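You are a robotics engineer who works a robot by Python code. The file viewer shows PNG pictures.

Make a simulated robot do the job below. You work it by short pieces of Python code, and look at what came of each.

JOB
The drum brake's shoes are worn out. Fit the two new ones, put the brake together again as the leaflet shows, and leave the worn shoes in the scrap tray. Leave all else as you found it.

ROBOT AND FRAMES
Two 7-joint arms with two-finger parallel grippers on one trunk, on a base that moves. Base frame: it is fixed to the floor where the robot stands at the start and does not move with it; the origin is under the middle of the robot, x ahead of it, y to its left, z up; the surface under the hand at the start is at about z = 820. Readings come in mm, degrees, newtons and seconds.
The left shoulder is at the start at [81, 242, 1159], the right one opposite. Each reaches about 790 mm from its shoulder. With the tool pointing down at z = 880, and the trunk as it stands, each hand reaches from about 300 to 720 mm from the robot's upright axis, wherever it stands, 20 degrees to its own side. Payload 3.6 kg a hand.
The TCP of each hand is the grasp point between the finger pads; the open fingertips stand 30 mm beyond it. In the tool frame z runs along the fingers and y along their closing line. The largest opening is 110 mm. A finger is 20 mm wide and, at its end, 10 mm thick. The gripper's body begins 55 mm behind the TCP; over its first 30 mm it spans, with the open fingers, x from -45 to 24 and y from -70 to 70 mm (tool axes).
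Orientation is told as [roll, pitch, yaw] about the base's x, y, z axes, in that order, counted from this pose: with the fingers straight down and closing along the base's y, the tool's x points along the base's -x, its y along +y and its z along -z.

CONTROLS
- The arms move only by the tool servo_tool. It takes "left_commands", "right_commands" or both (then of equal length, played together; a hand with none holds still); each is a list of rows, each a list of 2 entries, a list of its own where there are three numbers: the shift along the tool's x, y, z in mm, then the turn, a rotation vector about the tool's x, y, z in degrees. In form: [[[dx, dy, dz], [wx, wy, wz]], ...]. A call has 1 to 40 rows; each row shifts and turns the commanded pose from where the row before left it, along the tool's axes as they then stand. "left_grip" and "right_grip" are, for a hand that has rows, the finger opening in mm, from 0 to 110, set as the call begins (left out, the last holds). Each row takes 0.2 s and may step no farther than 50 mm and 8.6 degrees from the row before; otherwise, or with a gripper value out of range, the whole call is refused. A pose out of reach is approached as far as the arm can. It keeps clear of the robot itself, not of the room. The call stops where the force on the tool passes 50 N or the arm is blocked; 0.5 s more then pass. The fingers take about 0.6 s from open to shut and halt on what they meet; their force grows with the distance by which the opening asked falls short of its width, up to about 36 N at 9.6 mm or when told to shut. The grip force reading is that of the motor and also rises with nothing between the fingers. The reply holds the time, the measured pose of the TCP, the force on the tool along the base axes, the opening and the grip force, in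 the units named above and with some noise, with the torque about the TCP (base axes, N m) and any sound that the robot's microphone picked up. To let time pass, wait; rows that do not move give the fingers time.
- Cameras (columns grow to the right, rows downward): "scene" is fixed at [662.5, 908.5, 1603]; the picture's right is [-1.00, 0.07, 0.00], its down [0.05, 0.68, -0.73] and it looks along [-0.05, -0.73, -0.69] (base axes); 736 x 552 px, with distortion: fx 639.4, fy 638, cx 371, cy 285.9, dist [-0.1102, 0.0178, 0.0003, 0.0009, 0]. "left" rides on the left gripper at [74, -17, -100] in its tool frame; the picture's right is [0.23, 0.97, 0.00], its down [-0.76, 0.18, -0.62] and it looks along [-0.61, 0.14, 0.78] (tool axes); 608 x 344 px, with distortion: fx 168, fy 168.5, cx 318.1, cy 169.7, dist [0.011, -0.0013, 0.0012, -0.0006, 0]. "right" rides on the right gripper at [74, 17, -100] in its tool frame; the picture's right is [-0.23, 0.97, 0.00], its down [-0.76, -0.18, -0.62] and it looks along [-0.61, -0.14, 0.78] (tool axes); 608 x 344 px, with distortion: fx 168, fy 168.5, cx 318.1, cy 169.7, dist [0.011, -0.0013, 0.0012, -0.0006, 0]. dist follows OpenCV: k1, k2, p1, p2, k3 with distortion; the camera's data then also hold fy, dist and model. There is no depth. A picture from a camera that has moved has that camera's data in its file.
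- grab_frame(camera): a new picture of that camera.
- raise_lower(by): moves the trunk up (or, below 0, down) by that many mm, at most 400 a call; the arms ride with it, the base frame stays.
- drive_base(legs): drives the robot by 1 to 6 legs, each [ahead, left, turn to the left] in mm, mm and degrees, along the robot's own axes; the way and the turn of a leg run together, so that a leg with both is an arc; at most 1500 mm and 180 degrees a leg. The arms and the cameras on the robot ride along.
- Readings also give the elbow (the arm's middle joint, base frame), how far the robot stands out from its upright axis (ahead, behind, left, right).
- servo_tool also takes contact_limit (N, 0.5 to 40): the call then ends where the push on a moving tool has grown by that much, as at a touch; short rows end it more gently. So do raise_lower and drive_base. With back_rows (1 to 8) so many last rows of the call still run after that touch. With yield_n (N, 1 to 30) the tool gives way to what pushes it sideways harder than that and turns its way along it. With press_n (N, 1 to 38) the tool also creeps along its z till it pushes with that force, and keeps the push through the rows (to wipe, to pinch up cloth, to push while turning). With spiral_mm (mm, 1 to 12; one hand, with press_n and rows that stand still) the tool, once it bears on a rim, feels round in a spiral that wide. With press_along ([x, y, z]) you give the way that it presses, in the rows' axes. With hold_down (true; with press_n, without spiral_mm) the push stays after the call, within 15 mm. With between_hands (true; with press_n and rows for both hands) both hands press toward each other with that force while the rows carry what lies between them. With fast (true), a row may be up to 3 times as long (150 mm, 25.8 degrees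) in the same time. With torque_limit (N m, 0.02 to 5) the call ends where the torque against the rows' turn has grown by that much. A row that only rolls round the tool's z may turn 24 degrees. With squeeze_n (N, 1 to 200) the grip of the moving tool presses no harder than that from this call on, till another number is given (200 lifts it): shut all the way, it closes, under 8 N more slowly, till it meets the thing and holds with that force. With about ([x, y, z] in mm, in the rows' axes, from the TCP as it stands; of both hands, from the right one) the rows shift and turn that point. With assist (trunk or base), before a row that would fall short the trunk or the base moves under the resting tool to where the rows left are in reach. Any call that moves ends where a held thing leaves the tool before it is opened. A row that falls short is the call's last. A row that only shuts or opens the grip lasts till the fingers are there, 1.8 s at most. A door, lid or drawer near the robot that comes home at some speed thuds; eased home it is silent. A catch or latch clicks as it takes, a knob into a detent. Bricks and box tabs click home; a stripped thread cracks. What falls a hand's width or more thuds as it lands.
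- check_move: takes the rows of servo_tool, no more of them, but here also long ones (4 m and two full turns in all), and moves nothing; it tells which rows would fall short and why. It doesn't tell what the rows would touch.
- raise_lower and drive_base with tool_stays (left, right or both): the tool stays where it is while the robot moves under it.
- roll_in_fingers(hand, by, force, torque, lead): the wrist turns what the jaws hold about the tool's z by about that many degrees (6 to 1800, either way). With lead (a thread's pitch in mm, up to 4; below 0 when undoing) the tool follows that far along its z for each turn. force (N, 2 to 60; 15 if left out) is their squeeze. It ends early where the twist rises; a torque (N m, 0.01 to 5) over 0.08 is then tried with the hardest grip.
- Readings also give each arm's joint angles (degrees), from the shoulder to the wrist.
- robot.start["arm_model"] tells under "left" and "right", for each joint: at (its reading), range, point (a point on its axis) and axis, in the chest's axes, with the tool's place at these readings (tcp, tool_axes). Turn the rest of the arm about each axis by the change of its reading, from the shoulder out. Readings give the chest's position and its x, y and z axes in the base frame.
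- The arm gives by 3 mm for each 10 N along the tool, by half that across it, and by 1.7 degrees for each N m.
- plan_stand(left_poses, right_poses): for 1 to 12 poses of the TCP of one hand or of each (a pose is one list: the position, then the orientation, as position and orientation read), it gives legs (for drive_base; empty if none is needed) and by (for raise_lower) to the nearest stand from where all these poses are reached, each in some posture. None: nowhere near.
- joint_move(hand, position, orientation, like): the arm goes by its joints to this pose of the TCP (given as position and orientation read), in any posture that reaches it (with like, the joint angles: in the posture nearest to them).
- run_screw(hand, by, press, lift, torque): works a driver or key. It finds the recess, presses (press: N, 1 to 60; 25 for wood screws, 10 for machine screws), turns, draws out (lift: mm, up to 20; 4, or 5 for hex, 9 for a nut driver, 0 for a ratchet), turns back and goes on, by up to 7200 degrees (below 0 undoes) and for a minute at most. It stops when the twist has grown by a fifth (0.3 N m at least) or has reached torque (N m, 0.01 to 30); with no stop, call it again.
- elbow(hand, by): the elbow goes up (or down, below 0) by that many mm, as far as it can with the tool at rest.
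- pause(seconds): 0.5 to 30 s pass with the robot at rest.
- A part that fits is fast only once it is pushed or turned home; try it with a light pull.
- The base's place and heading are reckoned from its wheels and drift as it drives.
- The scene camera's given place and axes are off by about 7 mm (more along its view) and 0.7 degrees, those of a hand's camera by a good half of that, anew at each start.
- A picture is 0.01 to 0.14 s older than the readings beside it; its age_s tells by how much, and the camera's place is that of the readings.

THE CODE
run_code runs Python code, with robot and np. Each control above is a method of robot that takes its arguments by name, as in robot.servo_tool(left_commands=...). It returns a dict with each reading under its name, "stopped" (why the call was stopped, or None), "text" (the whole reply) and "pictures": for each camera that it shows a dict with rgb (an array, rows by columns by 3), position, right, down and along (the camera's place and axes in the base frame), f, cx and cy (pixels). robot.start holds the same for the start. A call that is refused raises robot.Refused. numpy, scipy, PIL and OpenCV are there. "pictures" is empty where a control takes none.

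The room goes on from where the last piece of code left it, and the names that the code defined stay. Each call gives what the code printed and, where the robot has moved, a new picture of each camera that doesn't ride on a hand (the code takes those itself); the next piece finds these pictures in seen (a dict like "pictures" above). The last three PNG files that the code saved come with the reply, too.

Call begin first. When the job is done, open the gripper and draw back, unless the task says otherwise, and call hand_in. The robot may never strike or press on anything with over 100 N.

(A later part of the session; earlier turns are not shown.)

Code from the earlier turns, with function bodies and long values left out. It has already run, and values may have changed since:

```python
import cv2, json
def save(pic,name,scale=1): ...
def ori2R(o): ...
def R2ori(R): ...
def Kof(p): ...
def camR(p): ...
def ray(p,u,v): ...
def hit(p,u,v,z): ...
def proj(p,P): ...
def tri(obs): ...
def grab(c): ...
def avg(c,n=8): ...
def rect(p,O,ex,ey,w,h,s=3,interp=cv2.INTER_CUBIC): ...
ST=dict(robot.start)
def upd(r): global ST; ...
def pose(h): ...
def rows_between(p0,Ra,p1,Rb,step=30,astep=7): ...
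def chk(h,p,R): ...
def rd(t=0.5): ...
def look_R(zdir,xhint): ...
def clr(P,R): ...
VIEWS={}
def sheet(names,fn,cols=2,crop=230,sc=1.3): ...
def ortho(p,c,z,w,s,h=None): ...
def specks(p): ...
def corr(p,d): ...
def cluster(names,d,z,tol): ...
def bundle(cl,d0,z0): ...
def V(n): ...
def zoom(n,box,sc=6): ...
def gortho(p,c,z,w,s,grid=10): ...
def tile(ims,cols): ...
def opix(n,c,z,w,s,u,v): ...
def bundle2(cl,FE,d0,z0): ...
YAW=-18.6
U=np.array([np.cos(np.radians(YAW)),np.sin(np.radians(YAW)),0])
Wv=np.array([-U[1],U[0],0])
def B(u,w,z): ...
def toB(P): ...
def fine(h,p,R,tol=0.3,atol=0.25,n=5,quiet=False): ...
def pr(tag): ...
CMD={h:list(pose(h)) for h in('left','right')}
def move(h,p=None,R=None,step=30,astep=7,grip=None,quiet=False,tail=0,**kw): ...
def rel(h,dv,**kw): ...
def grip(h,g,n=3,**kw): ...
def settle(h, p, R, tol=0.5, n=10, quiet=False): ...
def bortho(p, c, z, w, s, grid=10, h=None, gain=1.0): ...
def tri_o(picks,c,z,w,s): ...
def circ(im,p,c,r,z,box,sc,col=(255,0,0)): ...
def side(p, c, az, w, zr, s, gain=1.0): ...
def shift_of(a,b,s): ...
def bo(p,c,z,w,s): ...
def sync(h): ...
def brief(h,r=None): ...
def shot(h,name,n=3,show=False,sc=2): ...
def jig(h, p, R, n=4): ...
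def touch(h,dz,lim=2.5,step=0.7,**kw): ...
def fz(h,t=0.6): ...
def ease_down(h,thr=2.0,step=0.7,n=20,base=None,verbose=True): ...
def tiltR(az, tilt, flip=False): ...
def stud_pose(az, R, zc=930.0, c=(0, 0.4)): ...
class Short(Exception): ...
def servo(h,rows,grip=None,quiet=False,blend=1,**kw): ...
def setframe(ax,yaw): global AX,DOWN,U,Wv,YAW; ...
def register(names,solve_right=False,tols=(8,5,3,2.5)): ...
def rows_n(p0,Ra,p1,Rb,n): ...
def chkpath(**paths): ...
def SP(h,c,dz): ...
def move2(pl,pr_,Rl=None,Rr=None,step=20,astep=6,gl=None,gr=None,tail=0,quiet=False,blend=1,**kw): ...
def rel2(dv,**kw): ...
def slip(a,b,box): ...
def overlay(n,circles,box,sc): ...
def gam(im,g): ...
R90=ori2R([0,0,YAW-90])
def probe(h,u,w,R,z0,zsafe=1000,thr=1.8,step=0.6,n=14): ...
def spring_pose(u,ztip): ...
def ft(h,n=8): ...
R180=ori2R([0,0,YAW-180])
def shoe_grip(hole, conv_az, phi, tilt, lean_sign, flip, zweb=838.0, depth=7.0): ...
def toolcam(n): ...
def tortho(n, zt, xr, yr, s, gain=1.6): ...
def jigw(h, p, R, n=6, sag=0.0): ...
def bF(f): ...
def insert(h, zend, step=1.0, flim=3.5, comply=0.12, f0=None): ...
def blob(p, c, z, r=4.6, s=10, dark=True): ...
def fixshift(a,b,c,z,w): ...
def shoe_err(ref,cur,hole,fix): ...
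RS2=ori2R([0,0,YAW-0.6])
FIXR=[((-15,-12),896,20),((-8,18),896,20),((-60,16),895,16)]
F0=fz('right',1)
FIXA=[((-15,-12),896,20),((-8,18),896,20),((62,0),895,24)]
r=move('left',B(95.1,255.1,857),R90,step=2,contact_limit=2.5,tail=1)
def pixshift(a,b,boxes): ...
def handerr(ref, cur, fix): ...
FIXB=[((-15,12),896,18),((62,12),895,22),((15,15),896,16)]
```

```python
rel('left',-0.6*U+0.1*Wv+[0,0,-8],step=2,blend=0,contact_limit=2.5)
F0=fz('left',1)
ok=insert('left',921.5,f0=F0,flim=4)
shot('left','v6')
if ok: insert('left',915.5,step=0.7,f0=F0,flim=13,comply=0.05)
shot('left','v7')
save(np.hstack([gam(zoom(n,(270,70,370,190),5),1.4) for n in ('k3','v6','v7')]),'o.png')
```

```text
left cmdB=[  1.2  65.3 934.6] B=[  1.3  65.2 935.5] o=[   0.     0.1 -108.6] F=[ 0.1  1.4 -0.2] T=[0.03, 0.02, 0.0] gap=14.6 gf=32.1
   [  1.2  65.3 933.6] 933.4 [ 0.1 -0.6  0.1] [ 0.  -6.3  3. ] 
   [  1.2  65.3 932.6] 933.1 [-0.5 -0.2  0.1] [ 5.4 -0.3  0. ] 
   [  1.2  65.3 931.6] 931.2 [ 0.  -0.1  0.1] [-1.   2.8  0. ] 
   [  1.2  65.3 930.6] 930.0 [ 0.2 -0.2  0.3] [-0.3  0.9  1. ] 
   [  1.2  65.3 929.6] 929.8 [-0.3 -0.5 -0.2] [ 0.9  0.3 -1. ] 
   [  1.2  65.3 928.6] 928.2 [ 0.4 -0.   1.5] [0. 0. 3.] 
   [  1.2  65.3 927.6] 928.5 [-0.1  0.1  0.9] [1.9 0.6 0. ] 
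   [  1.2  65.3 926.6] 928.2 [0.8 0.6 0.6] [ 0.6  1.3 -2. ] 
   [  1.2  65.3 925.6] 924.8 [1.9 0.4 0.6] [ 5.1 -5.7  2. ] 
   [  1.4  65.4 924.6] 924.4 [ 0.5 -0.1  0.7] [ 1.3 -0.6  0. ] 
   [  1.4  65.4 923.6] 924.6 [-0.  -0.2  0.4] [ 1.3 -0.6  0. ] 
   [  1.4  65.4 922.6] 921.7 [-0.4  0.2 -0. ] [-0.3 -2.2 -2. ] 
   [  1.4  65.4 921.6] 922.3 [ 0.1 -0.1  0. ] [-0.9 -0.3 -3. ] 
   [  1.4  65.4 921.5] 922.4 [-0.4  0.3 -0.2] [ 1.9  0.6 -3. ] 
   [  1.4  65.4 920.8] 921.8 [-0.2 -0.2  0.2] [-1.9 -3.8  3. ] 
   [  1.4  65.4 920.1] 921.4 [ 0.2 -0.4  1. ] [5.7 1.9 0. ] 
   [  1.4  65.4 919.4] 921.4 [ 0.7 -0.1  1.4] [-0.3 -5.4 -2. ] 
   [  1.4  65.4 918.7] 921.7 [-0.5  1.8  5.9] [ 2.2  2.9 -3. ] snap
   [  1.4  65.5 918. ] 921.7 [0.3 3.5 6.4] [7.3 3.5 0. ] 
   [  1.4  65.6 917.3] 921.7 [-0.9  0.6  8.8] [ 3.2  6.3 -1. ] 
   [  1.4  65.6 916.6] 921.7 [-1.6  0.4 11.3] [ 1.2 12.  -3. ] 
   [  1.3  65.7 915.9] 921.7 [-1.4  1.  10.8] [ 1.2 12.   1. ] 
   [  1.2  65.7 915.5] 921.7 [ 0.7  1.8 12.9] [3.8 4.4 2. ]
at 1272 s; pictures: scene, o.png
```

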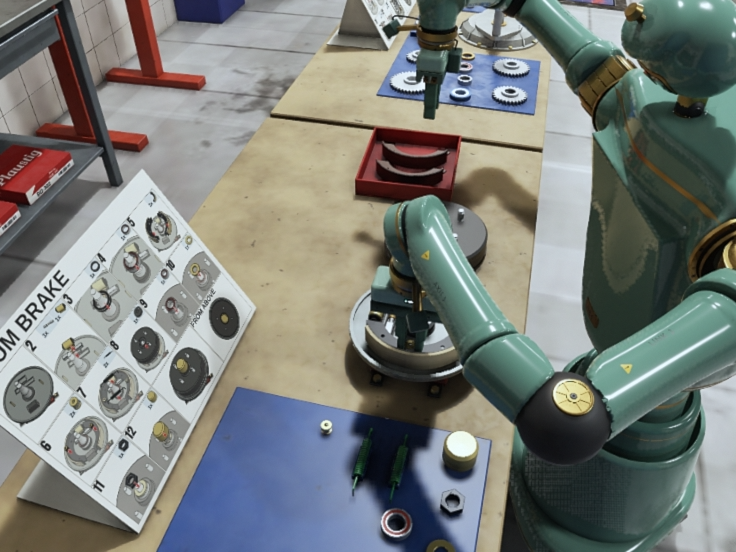

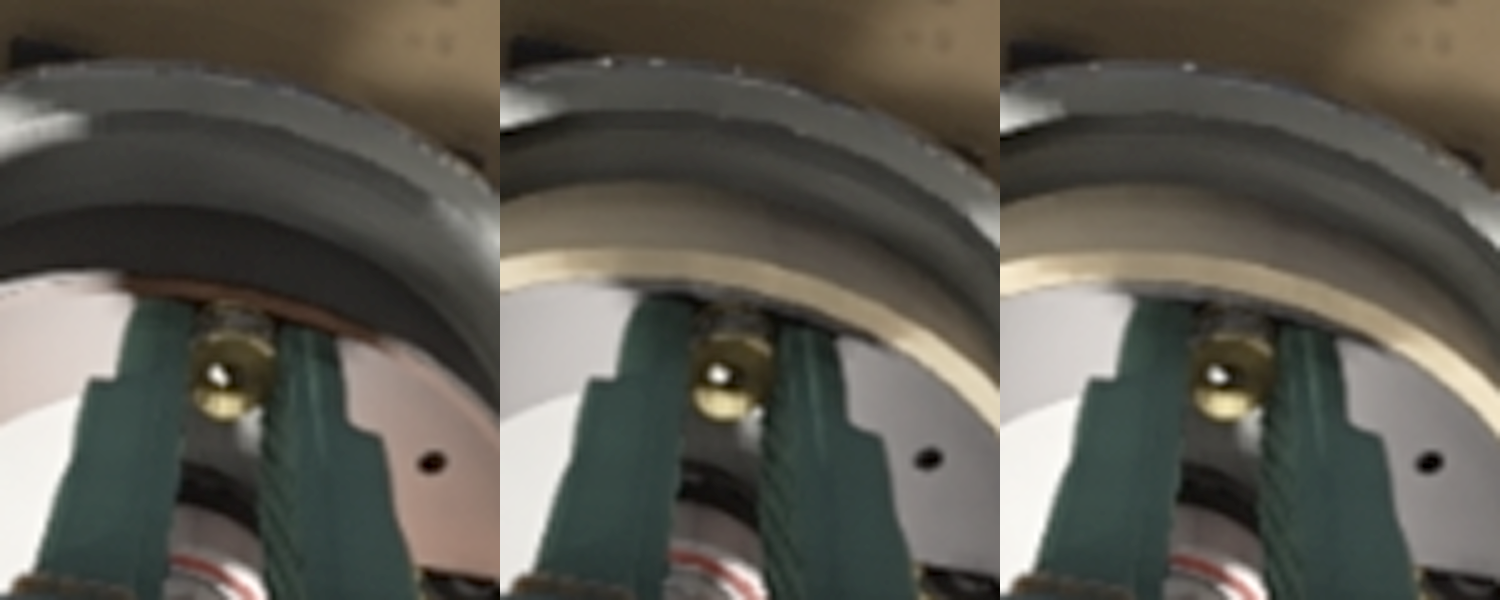

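```python
def lightpull(h,lim=3.0,n=10,step=0.7):
    for i in range(n):
        r=rel(h,[0,0,step],quiet=True,blend=0,tail=2);f=r[h+'_mean force']
        print('  pull',CMD[h][0][2].round(1),ST[h+'_position'][2],f,r.get('heard',''))
        if f[2]<-lim or 'heard' in r:break
rel('left',[0,0,4.5],step=1,blend=0,tail=2)
lightpull('left',2.5,6)
rel('left',[0,0,-1],blend=0,quiet=True)
grip('left',23,n=4)
rel('left',[0,0,22],step=3,quiet=True);shot('left','v8')
move('left',B(1.5,65.4,1000),R90,step=15,quiet=True)
move('left',B(95,195.1,1000),R90,quiet=True,grip=26)
move('left',B(95,195.1,890),R90,step=15,quiet=True)
jig('left',B(95,195.1,885.5),R90,4)
shot('left','v9');print(fixshift('k13','v9',(95,192),838,24))
r=move('left',B(95,195.1,856.6),R90,step=2,contact_limit=2.5,tail=1);assert not r['stopped']
grip('left',0,n=8,squeeze_n=12,quiet=True);grip('left',0,n=3,squeeze_n=200)
rel('left',[0,0,40],step=5,quiet=True)
move('left',B(95,195,1000),R90,step=20,quiet=True)
move('left',B(1.4,-64.5,1000),R90,step=20,quiet=True)
move('left',B(1.4,-64.5,950),R90,step=10,quiet=True,contact_limit=4)
jig('left',B(1.3,-64.5,941.6),R90,6)
shot('left','v10')
save(np.hstack([tortho(n,19.5,(-20,30),(-20,20),10,1.6) for n in ('k12','v10')]),'o2.png')
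save(np.hstack([bortho(V(n),(0,-45),888,130,6,gain=1.6) for n in ('k12','v10')]),'o.png')
```

```text
left cmdB=[  1.2  65.7 920. ] B=[  1.4  64.8 921.7] o=[   0.2    0.1 -108.6] F=[ 2.3 -0.2  2.4] T=[-0.06, 0.0, -0.03] gap=14.6 gf=32.3 |left_mean force: [1.37, -0.07, 3.81]
  pull 920.7 921.7 [1.72, -0.3, 1.02] 
  pull 921.4 921.7 [2.17, 0.23, -0.69] 
  pull 922.1 921.7 [1.6, 0.17, -1.78] 
  pull 922.8 921.7 [1.15, -0.4, -4.16] 
left cmdB=[  1.2  65.7 921.8] B=[  1.4  65.9 922.1] o=[   0.1    0.  -108.7] F=[ 0.1 -0.4 -0.1] T=[-0.02, -0.04, 0.01] gap=22.9 gf=0.1 |left_mean force: [0.36, -0.33, -0.38]
left cmdB=[ 95.  195.1 885.5] B=[ 94.6 195.3 885.7] o=[   0.2    0.1 -108.8] F=[-0.1  1.1  0.2] T=[0.0, 0.02, -0.01] gap=25.8 gf=0.0
[0.48 0.22]
left cmdB=[ 95.  195.1 856.7] B=[ 95.  195.4 857.4] o=[   0.2    0.1 -108.8] F=[-0.3  0.   0.4] T=[0.04, 0.04, 0.01] gap=25.8 gf=0.1
left cmdB=[ 95.  195.1 856.7] B=[ 95.  195.3 857.3] o=[   0.     0.1 -108.9] F=[-0.6  0.5  2. ] T=[-0.01, 0.02, -0.03] gap=15.0 gf=36.1 |left_mean force: [-0.4, 0.05, 2.0]
left cmdB=[  1.3 -64.5 941.6] B=[  1.4 -64.3 941.6] o=[   0.    -0.1 -108.7] F=[ 0.2 -0.5 -0.5] T=[0.03, 0.01, -0.01] gap=15.0 gf=35.9
at 1308 s; pictures: scene, o2.png, o.png
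```

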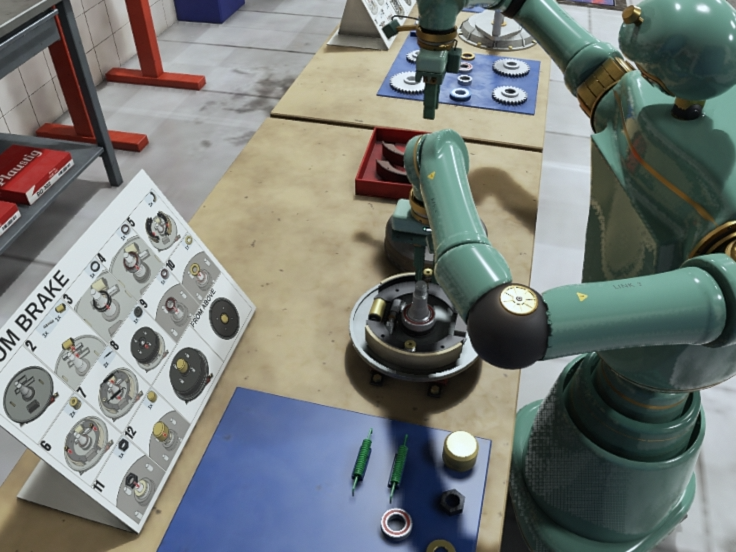

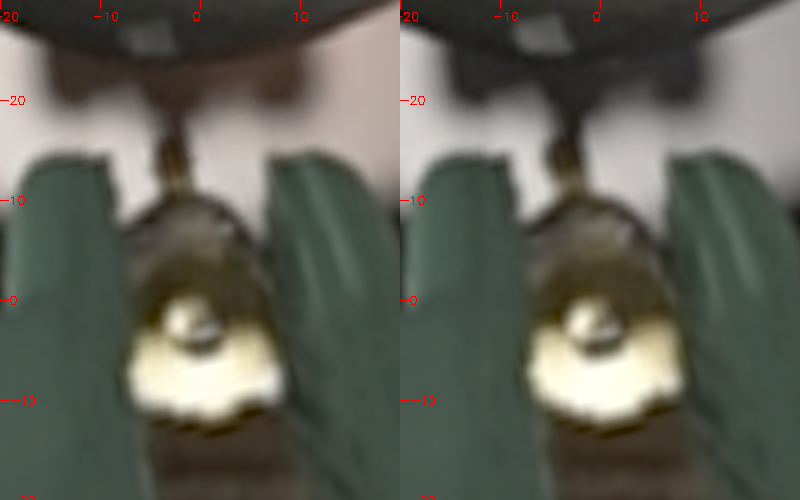

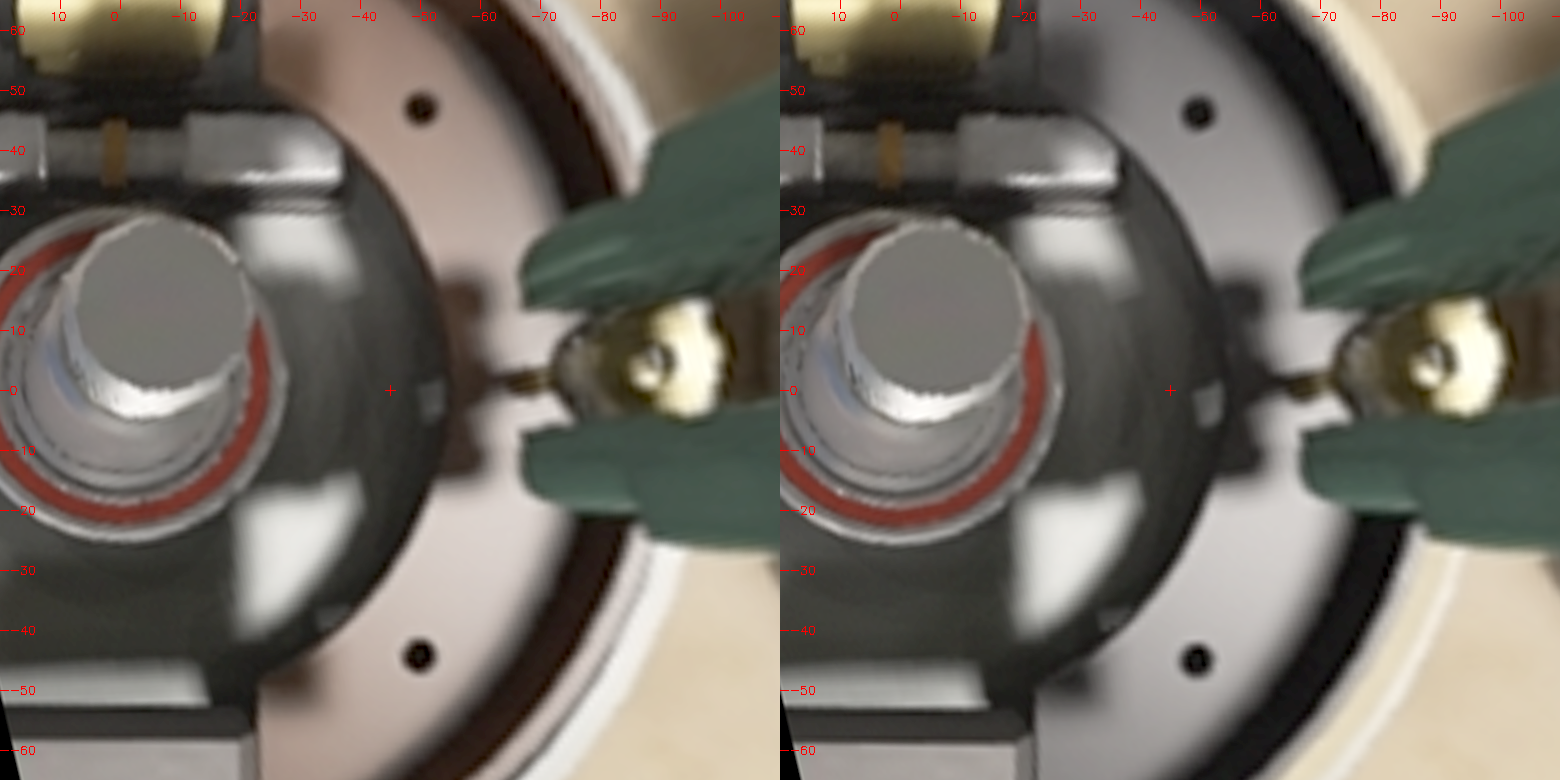

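```python
def push_home(h,step=0.7,fmax=14,n=14,f0=np.zeros(3)):
    for i in range(n):
        r=rel(h,[0,0,-step],quiet=True,blend=0,tail=2);f=np.array(r[h+'_mean force'])-f0
        print('  push',toB(CMD[h][0]).round(1),ST[h+'_position'][2],bF(f),bF(np.array(ST[h+'_torque'])*100),r.get('heard',''))
        if 'heard' in r:return True
        if f[2]>fmax or r['stopped']:return False
    return False
rel('left',-0.5*U+[0,0,-8],step=2,blend=0,contact_limit=2.5)
F0=fz('left',1)
ok=insert('left',921.5,f0=F0,flim=4)
if ok:
    ok=push_home('left',f0=F0)
    if ok:
        rel('left',[0,0,-0.7],blend=0,tail=2)
        lightpull('left',2.5,12)
        rel('left',[0,0,-1],blend=0,quiet=True)
shot('left','v11')
save(np.hstack([gam(zoom(n,(270,70,370,190),5),1.4) for n in ('k10','v11')]),'o.png')
```

```text
left cmdB=[  0.8 -64.5 933.6] B=[  0.6 -64.6 932.4] o=[   0.    -0.1 -108.7] F=[-0.3 -0.6  0. ] T=[-0.04, -0.01, 0.0] gap=15.0 gf=36.1
   [  0.8 -64.5 932.6] 931.3 [-0.4 -0.3  0.6] [-1.6 -1.6  3. ] 
   [  0.8 -64.5 931.6] 931.3 [-0.   0.   0.5] [2.2 2.9 0. ] 
   [  0.8 -64.5 930.6] 930.8 [ 0.  -0.2  0.1] [-2.8 -1.  -2. ] 
   [  0.8 -64.5 929.6] 928.8 [0.2 0.1 0.3] [ 0.  0. -1.] 
   [  0.8 -64.5 928.6] 928.5 [-0.1 -0.2  0.4] [ 0.3 -0.9 -1. ] 
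   [  0.8 -64.5 927.6] 928.2 [0.1 0.5 1.6] [-2.2 -6.   1. ] 
   [  0.8 -64.5 926.6] 925.0 [1.3 1.1 0.6] [ 5.1 -2.5 -1. ] 
   [  1.  -64.4 925.6] 924.7 [0.4 0.2 0.5] [ 2.5  1.9 -5. ] 
   [  1.  -64.4 924.6] 925.0 [0.6 0.  0.4] [ 6.  -2.2 -1. ] 
   [  1.  -64.4 923.6] 922.7 [-0.1 -0.2 -0.2] [-1.9  2.5  5. ] 
   [  1.  -64.4 922.6] 922.5 [-0.1  0.5  0.6] [ 4.7  1.6 -2. ] 
   [  1.  -64.4 921.6] 922.5 [0.5 0.1 0.1] [-1.6  1.6  3. ] 
   [  1.  -64.4 921.5] 922.1 [0.2 0.8 0.6] [ 0.6 -1.9  0. ] 
  push [  1.  -64.4 920.8] 920.5 [0.1 0.2 0.3] [ 4.1 -2.8  0. ] 
  push [  1.  -64.4 920.1] 920.4 [0.4 0.4 0.3] [ 0.6 -1.9  3. ] 
  push [  1.  -64.4 919.4] 920.1 [-0.1  0.4  1.2] [ 0.3  5.4 -3. ] 
  push [  1.  -64.4 918.7] 920.4 [1.  1.5 4.6] [-5.4  3.5  2. ] snap
left cmdB=[  1.  -64.4 918. ] B=[  1.3 -63.3 920.4] o=[   0.1   -0.2 -108.7] F=[0.8 0.9 5.1] T=[-0.01, 0.03, 0.01] gap=15.0 gf=36.4 |left_mean force: [1.6, 1.48, 4.99]
  pull 918.7 920.4 [1.79, 1.29, 4.9] 
  pull 919.4 920.4 [1.25, 0.46, 4.06] 
  pull 920.1 920.4 [1.47, 0.1, 1.72] 
  pull 920.8 920.4 [1.95, 0.12, -1.3] 
  pull 921.5 920.4 [1.53, 0.29, -1.48] 
  pull 922.2 920.4 [2.21, 0.61, -4.11]
at 1329 s; pictures: scene, o.png
```

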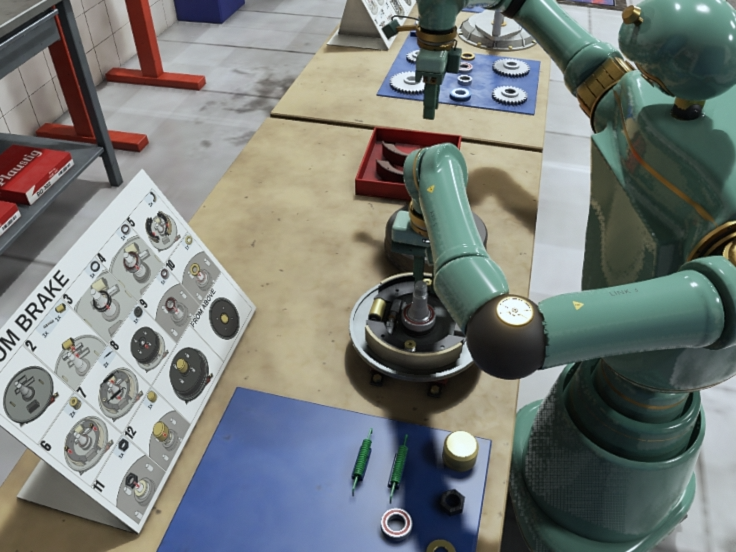

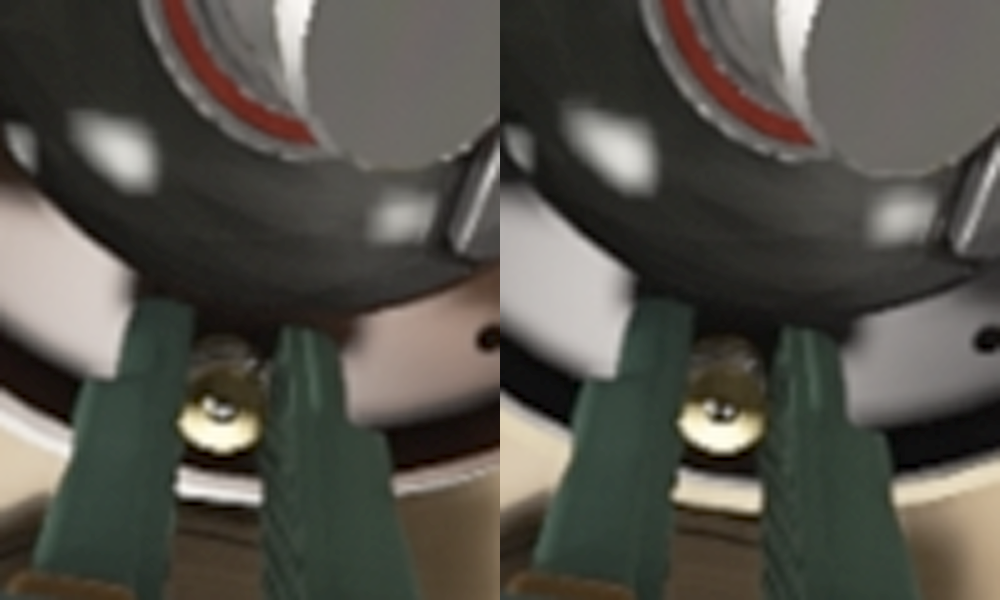

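```python
grip('left',23,n=4)
rel('left',[0,0,22],step=3,quiet=True)
move('left',B(1.2,-64.4,1000),R90,step=15,quiet=True)
move('left',B(30.6,275.6,1000),R90,quiet=True,grip=30)
move('left',B(30.6,240,910),R90,step=15,quiet=True);jig('left',B(30.6,240,905),R90,4)
shot('left','x1')
move('left',B(30.6,275.6,890),R90,step=10,quiet=True,grip=9);jig('left',B(30.6,275.6,884.5),R90,4)
shot('left','x2')
save(np.vstack([bortho(V(n),(5,232),840,150,8,h=80,gain=1.4) for n in ('x1','x2')]),'o.png')
save(np.hstack([gam(zoom(n,(260,70,380,190),6),1.4) for n in ('s10','x2')]),'o2.png')
```

```text
left cmdB=[  1.  -64.4 921.2] B=[  0.9 -63.5 920.9] o=[   0.    -0.2 -108.7] F=[ 0.6  0.1 -0.2] T=[0.01, 0.02, -0.01] gap=22.6 gf=0.0 |left_mean force: [0.34, 0.05, -0.35]
left cmdB=[ 30.7 239.8 904.8] B=[ 31.2 238.6 903.7] o=[   0.    -0.2 -108.7] F=[-0.7 -0.5  0.3] T=[-0.07, -0.02, -0.03] gap=29.7 gf=0.0
left cmdB=[ 30.6 275.6 884.5] B=[ 30.8 275.3 884.6] o=[   0.     0.2 -108.7] F=[-0.1 -0.2  0. ] T=[0.01, -0.01, 0.01] gap=9.5 gf=0.1
at 1344 s; pictures: scene, o.png, o2.png
```

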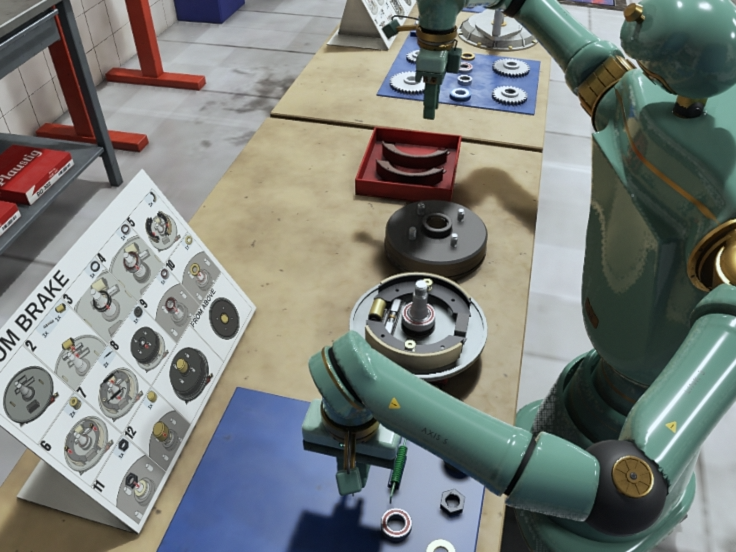

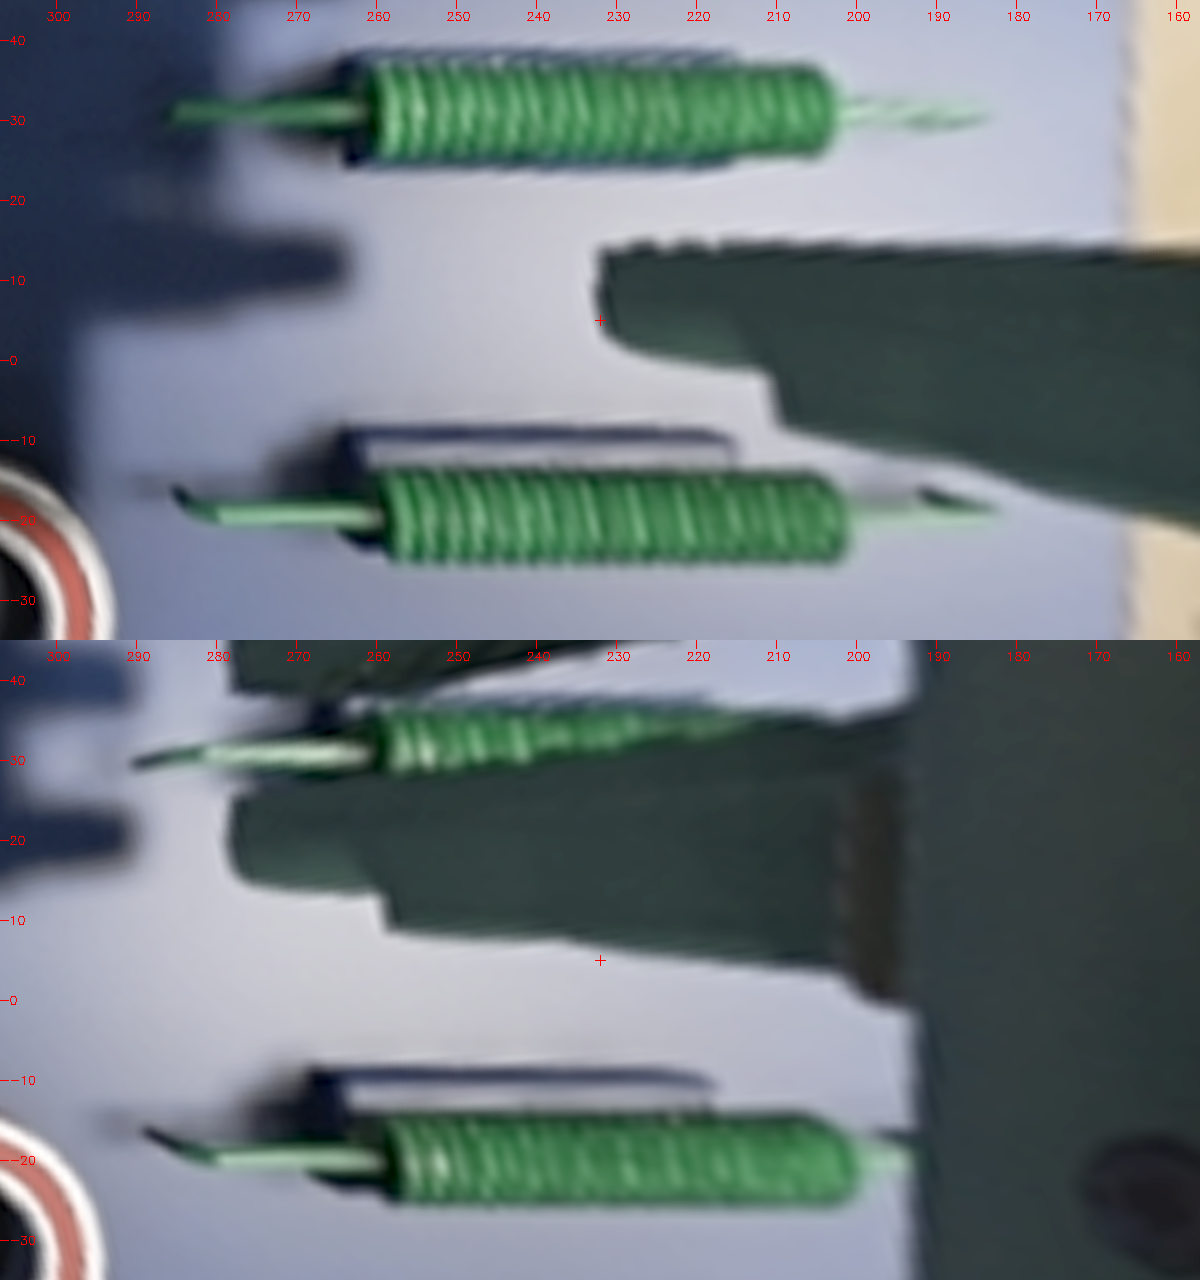

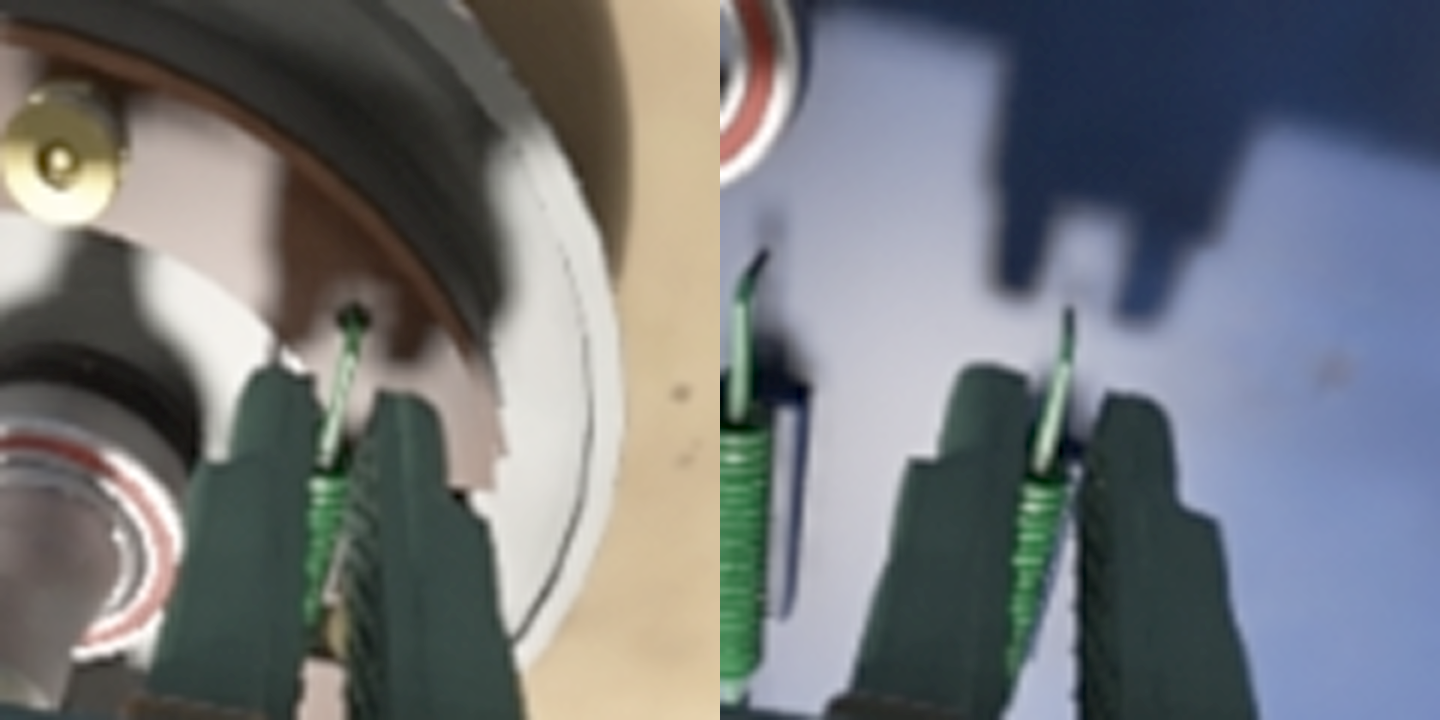

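```python
r=move('left',B(30.6,275.2,864.8),R90,step=1.5,contact_limit=2.5,tail=1);assert not r['stopped']
shot('left','x3')
grip('left',0,n=6)
rel('left',[0,0,30],step=3,tail=1)
move('left',B(30.6,275,1000),R90,step=15,quiet=True)
move('left',B(46.3,42.5,1000),R90,step=15,quiet=True)
move('left',B(46.3,42.5,950),R90,step=10,quiet=True)
jig('left',B(46.4,42.5,935),R90,6)
shot('left','x4')
ROB2=tiltR(-60,30)
move('right',B(60,-250,1030),ROB2,grip=100,quiet=True)
chk('right',B(65,-105,960),ROB2)
move('right',B(65,-105,960),ROB2,step=10,contact_limit=4)
shot('right','x5');print(toB(V('x5')['position']))
save(gam(zoom('x5',(240,60,420,190),8),1.5)[::-1,::-1],'o.png')
save(np.hstack([gam(zoom(n,(260,70,380,190),6),1.4) for n in ('s11','x3')]),'o2.png')
```

```text
left cmdB=[ 30.6 275.2 864.8] B=[ 31.2 275.5 865.1] o=[   0.3    0.3 -108.2] F=[ 0.1 -0.8  0.3] T=[0.0, 0.0, 0.02] gap=9.5 gf=0.1
left cmdB=[ 30.6 275.2 864.8] B=[ 30.7 275.3 865.6] o=[   0.3    0.3 -108.3] F=[ 0.2 -0.4  0.8] T=[0.06, 0.04, -0.02] gap=1.3 gf=36.3 |left_mean force: [0.01, 0.25, 0.1]
left cmdB=[ 30.6 275.3 894.8] B=[ 30.  275.6 894.3] o=[   0.3    0.5 -108.3] F=[0.5 0.  0.4] T=[-0.02, -0.03, 0.02] gap=1.3 gf=36.4
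left cmdB=[ 46.4  42.5 935. ] B=[ 46.3  42.8 935. ] o=[   0.2   -0.1 -108.5] F=[ 0.5  0.7 -0.1] T=[0.03, 0.03, 0.01] gap=1.3 gf=35.8
every row is in reach
right cmdB=[  65.1 -104.9  960. ] B=[  65.5 -104.3  960. ] o=[  0.  -29.9 101.4] F=[-0.5 -1.1  0.5] T=[-0.01, 0.03, 0.0] gap=99.8 gf=0.1
[ 109.1  -211.91 1012.49]
at 1373 s; pictures: scene, o.png, o2.png
```

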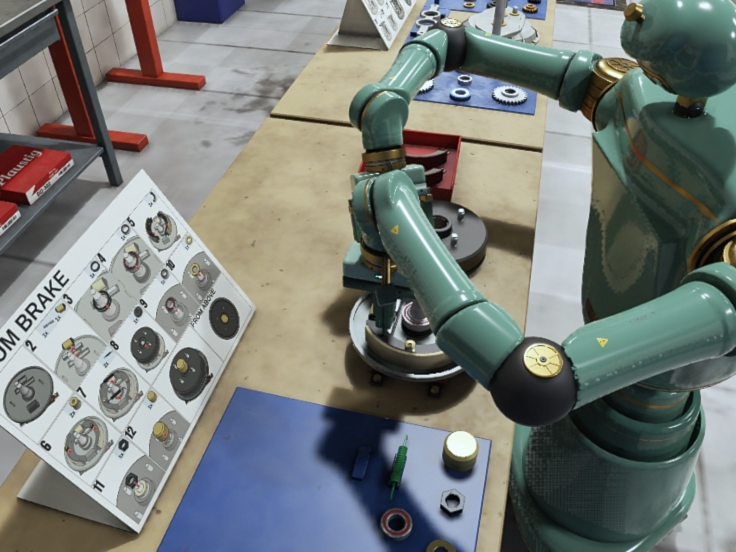

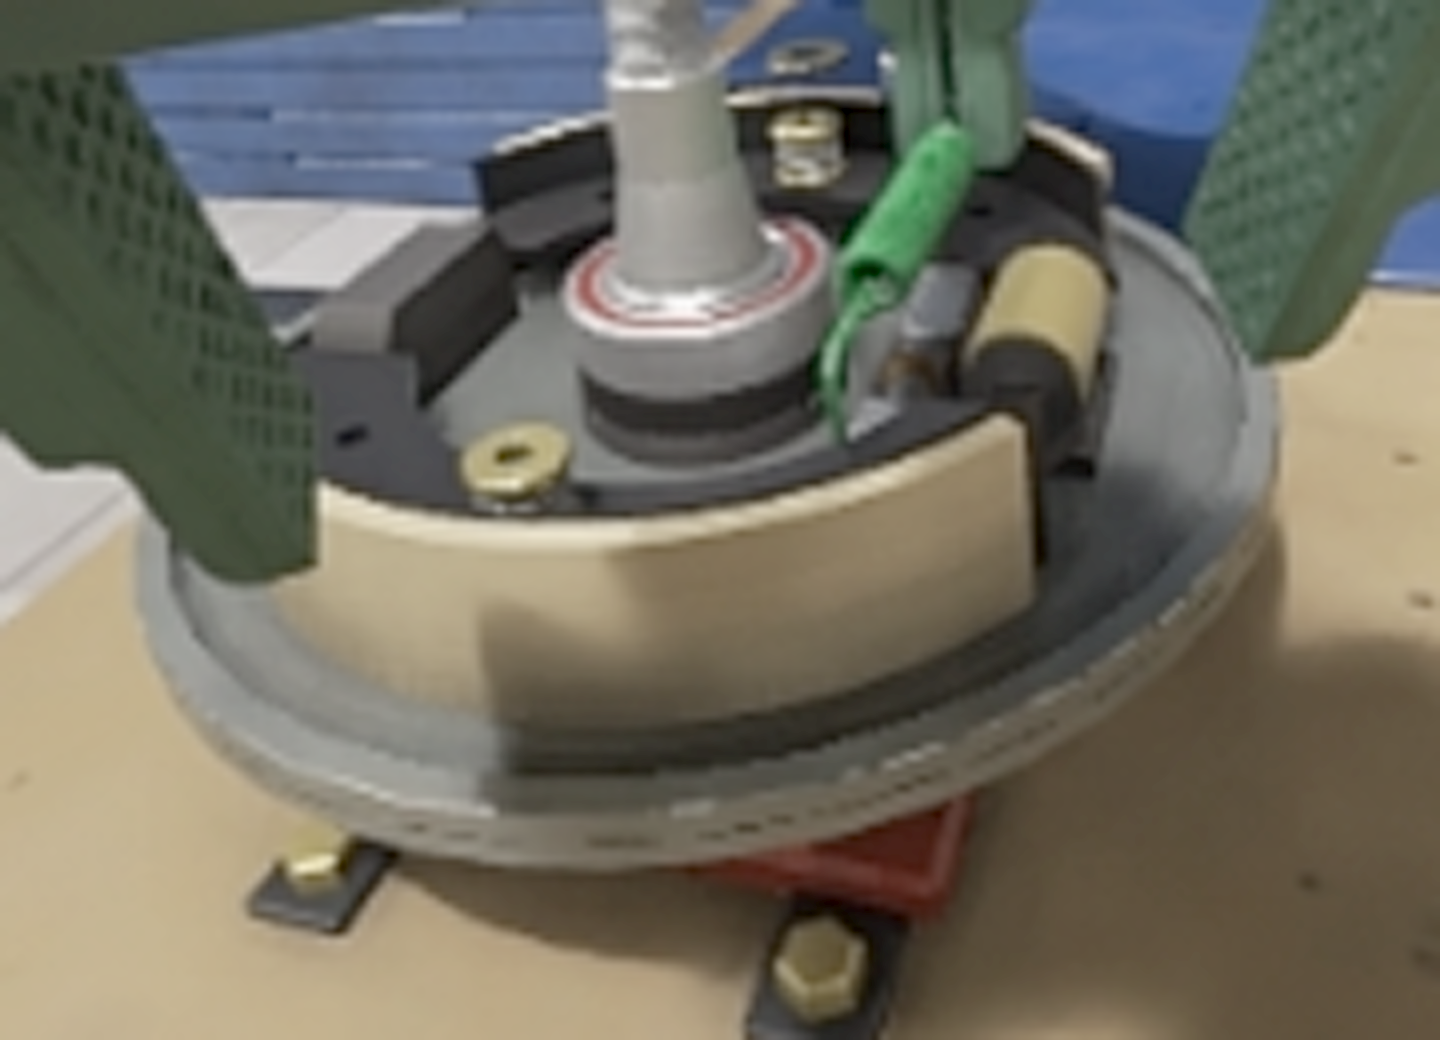

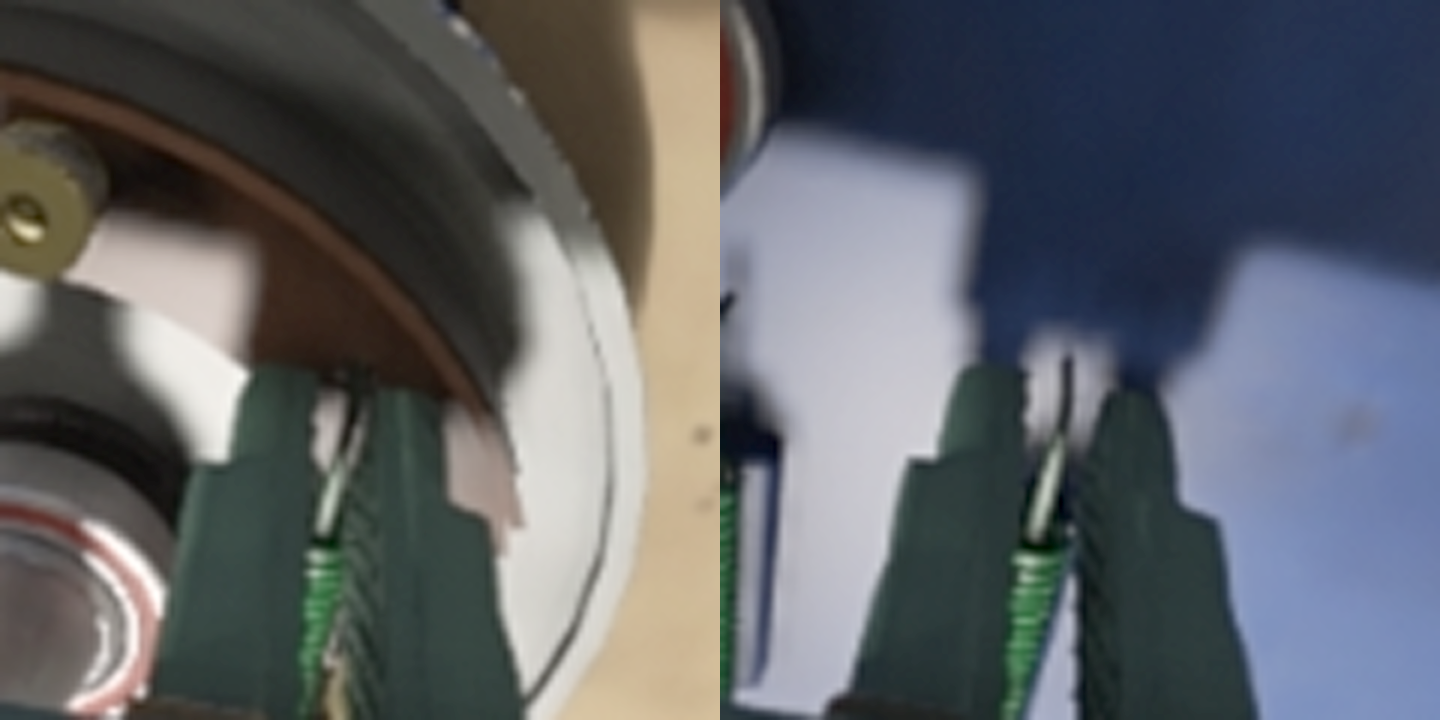

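```python
import inspect
shot('left','y1',show=True);shot('right','y2',show=True)
save(VIEWS['s1'],'s1.png',2)
```

```text
at 1374 s; pictures: scene, y1.png, y2.png, s1.png
```

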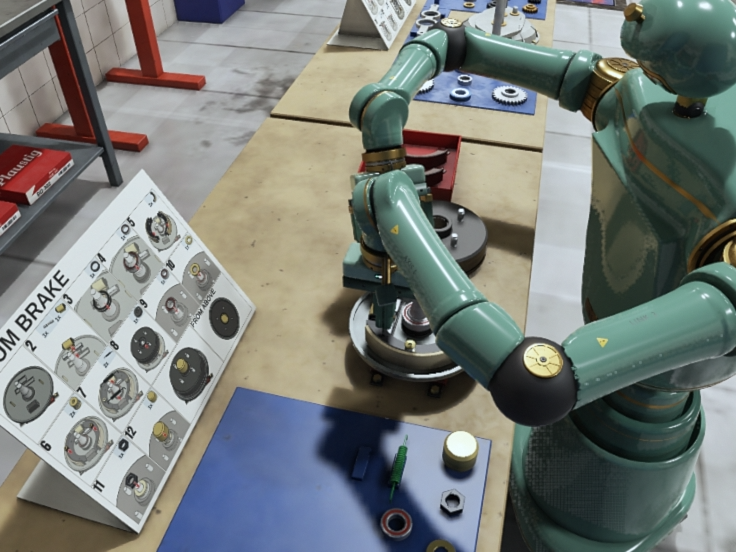

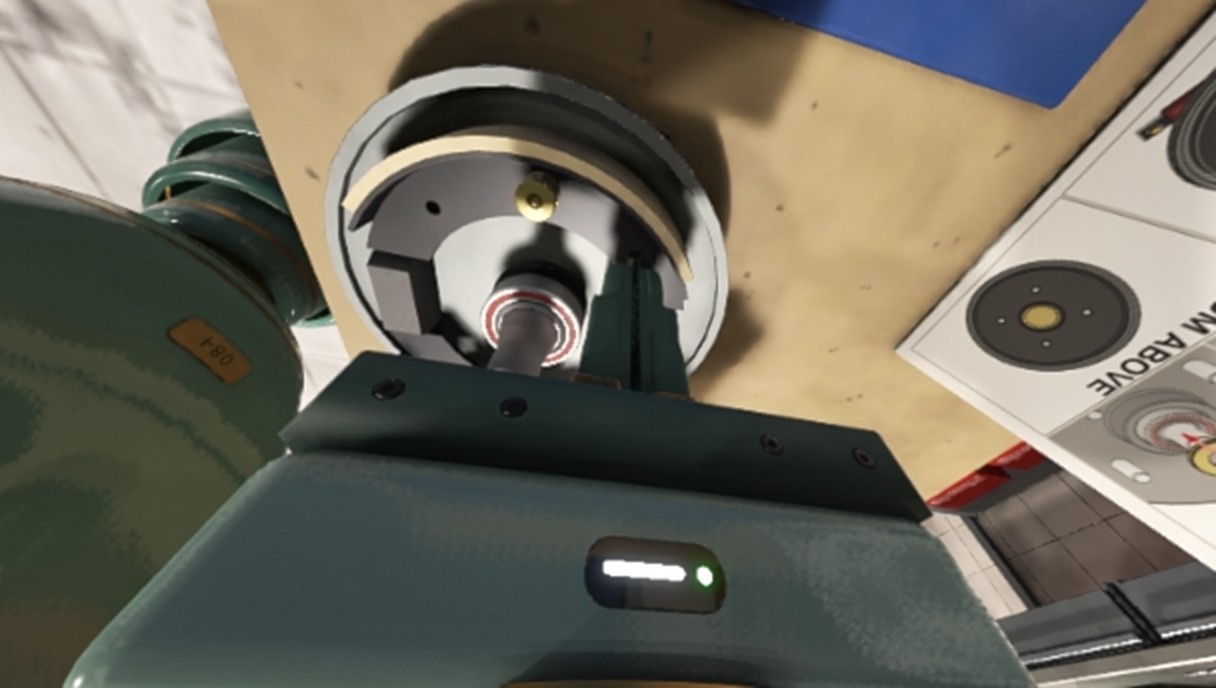

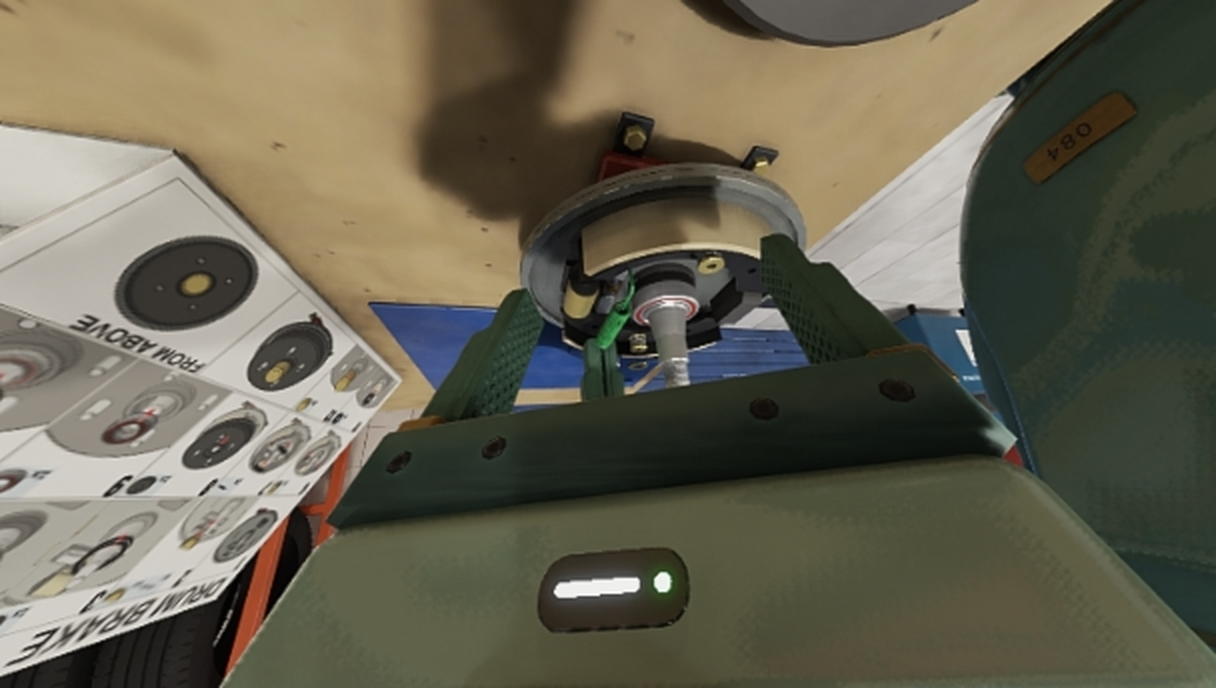

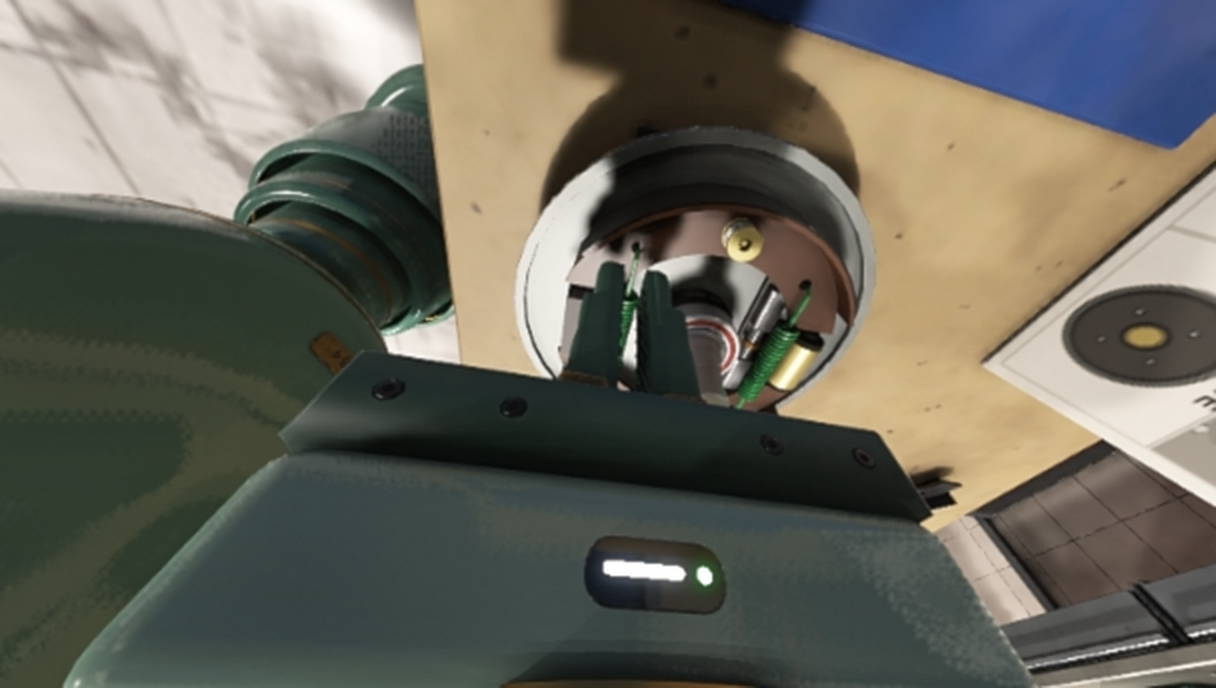

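```python
print(toB(VIEWS['y2']['position']))
f0=fz('left',1.0);print(f0)
insert('left',929,step=1.5,flim=1.5,comply=0,f0=f0)
shot('right','y3');shot('left','y4')
insert('left',925,step=1.0,flim=1.5,comply=0,f0=f0)
shot('right','y5');shot('left','y6')
save(tile([gam(zoom(n,(270,110,350,200),6),1.5) for n in ['y2','y3','y5']],3),'a.png')
save(tile([gam(zoom(n,(280,100,360,190),6),1.8) for n in ['y1','y4','y6']],3),'b.png')
```

```text
[ 107.15 -212.51 1009.5 ]
[-0.26  0.08 -0.63]
   [ 46.4  42.5 933.5] 934.1 [ 0.3 -0.   0.3] [ 3.2 -3.2  1. ] 
   [ 46.4  42.5 932. ] 932.9 [-0.1 -0.2  0.3] [1.9 0.6 2. ] 
   [ 46.4  42.5 930.5] 931.0 [0.4 0.1 0.4] [-0.3 -2.2 -1. ] 
   [ 46.4  42.5 929. ] 928.1 [0.1 0.3 0.1] [-2.2  0.3 -2. ] 
   [ 46.4  42.5 928. ] 927.5 [ 0.4 -0.2  0.4] [ 2.2 -0.3  1. ] 
   [ 46.4  42.5 927. ] 927.7 [-0.1  0.1  0.4] [ 1.3 -0.6  2. ] 
   [ 46.4  42.5 926. ] 926.0 [0.3 0.3 0.2] [ 1.6 -1.6  0. ] 
   [ 46.4  42.5 925. ] 924.3 [ 0.  -0.2  0.2] [3.2 0.  0. ]
at 1383 s; pictures: scene, a.png, b.png
```

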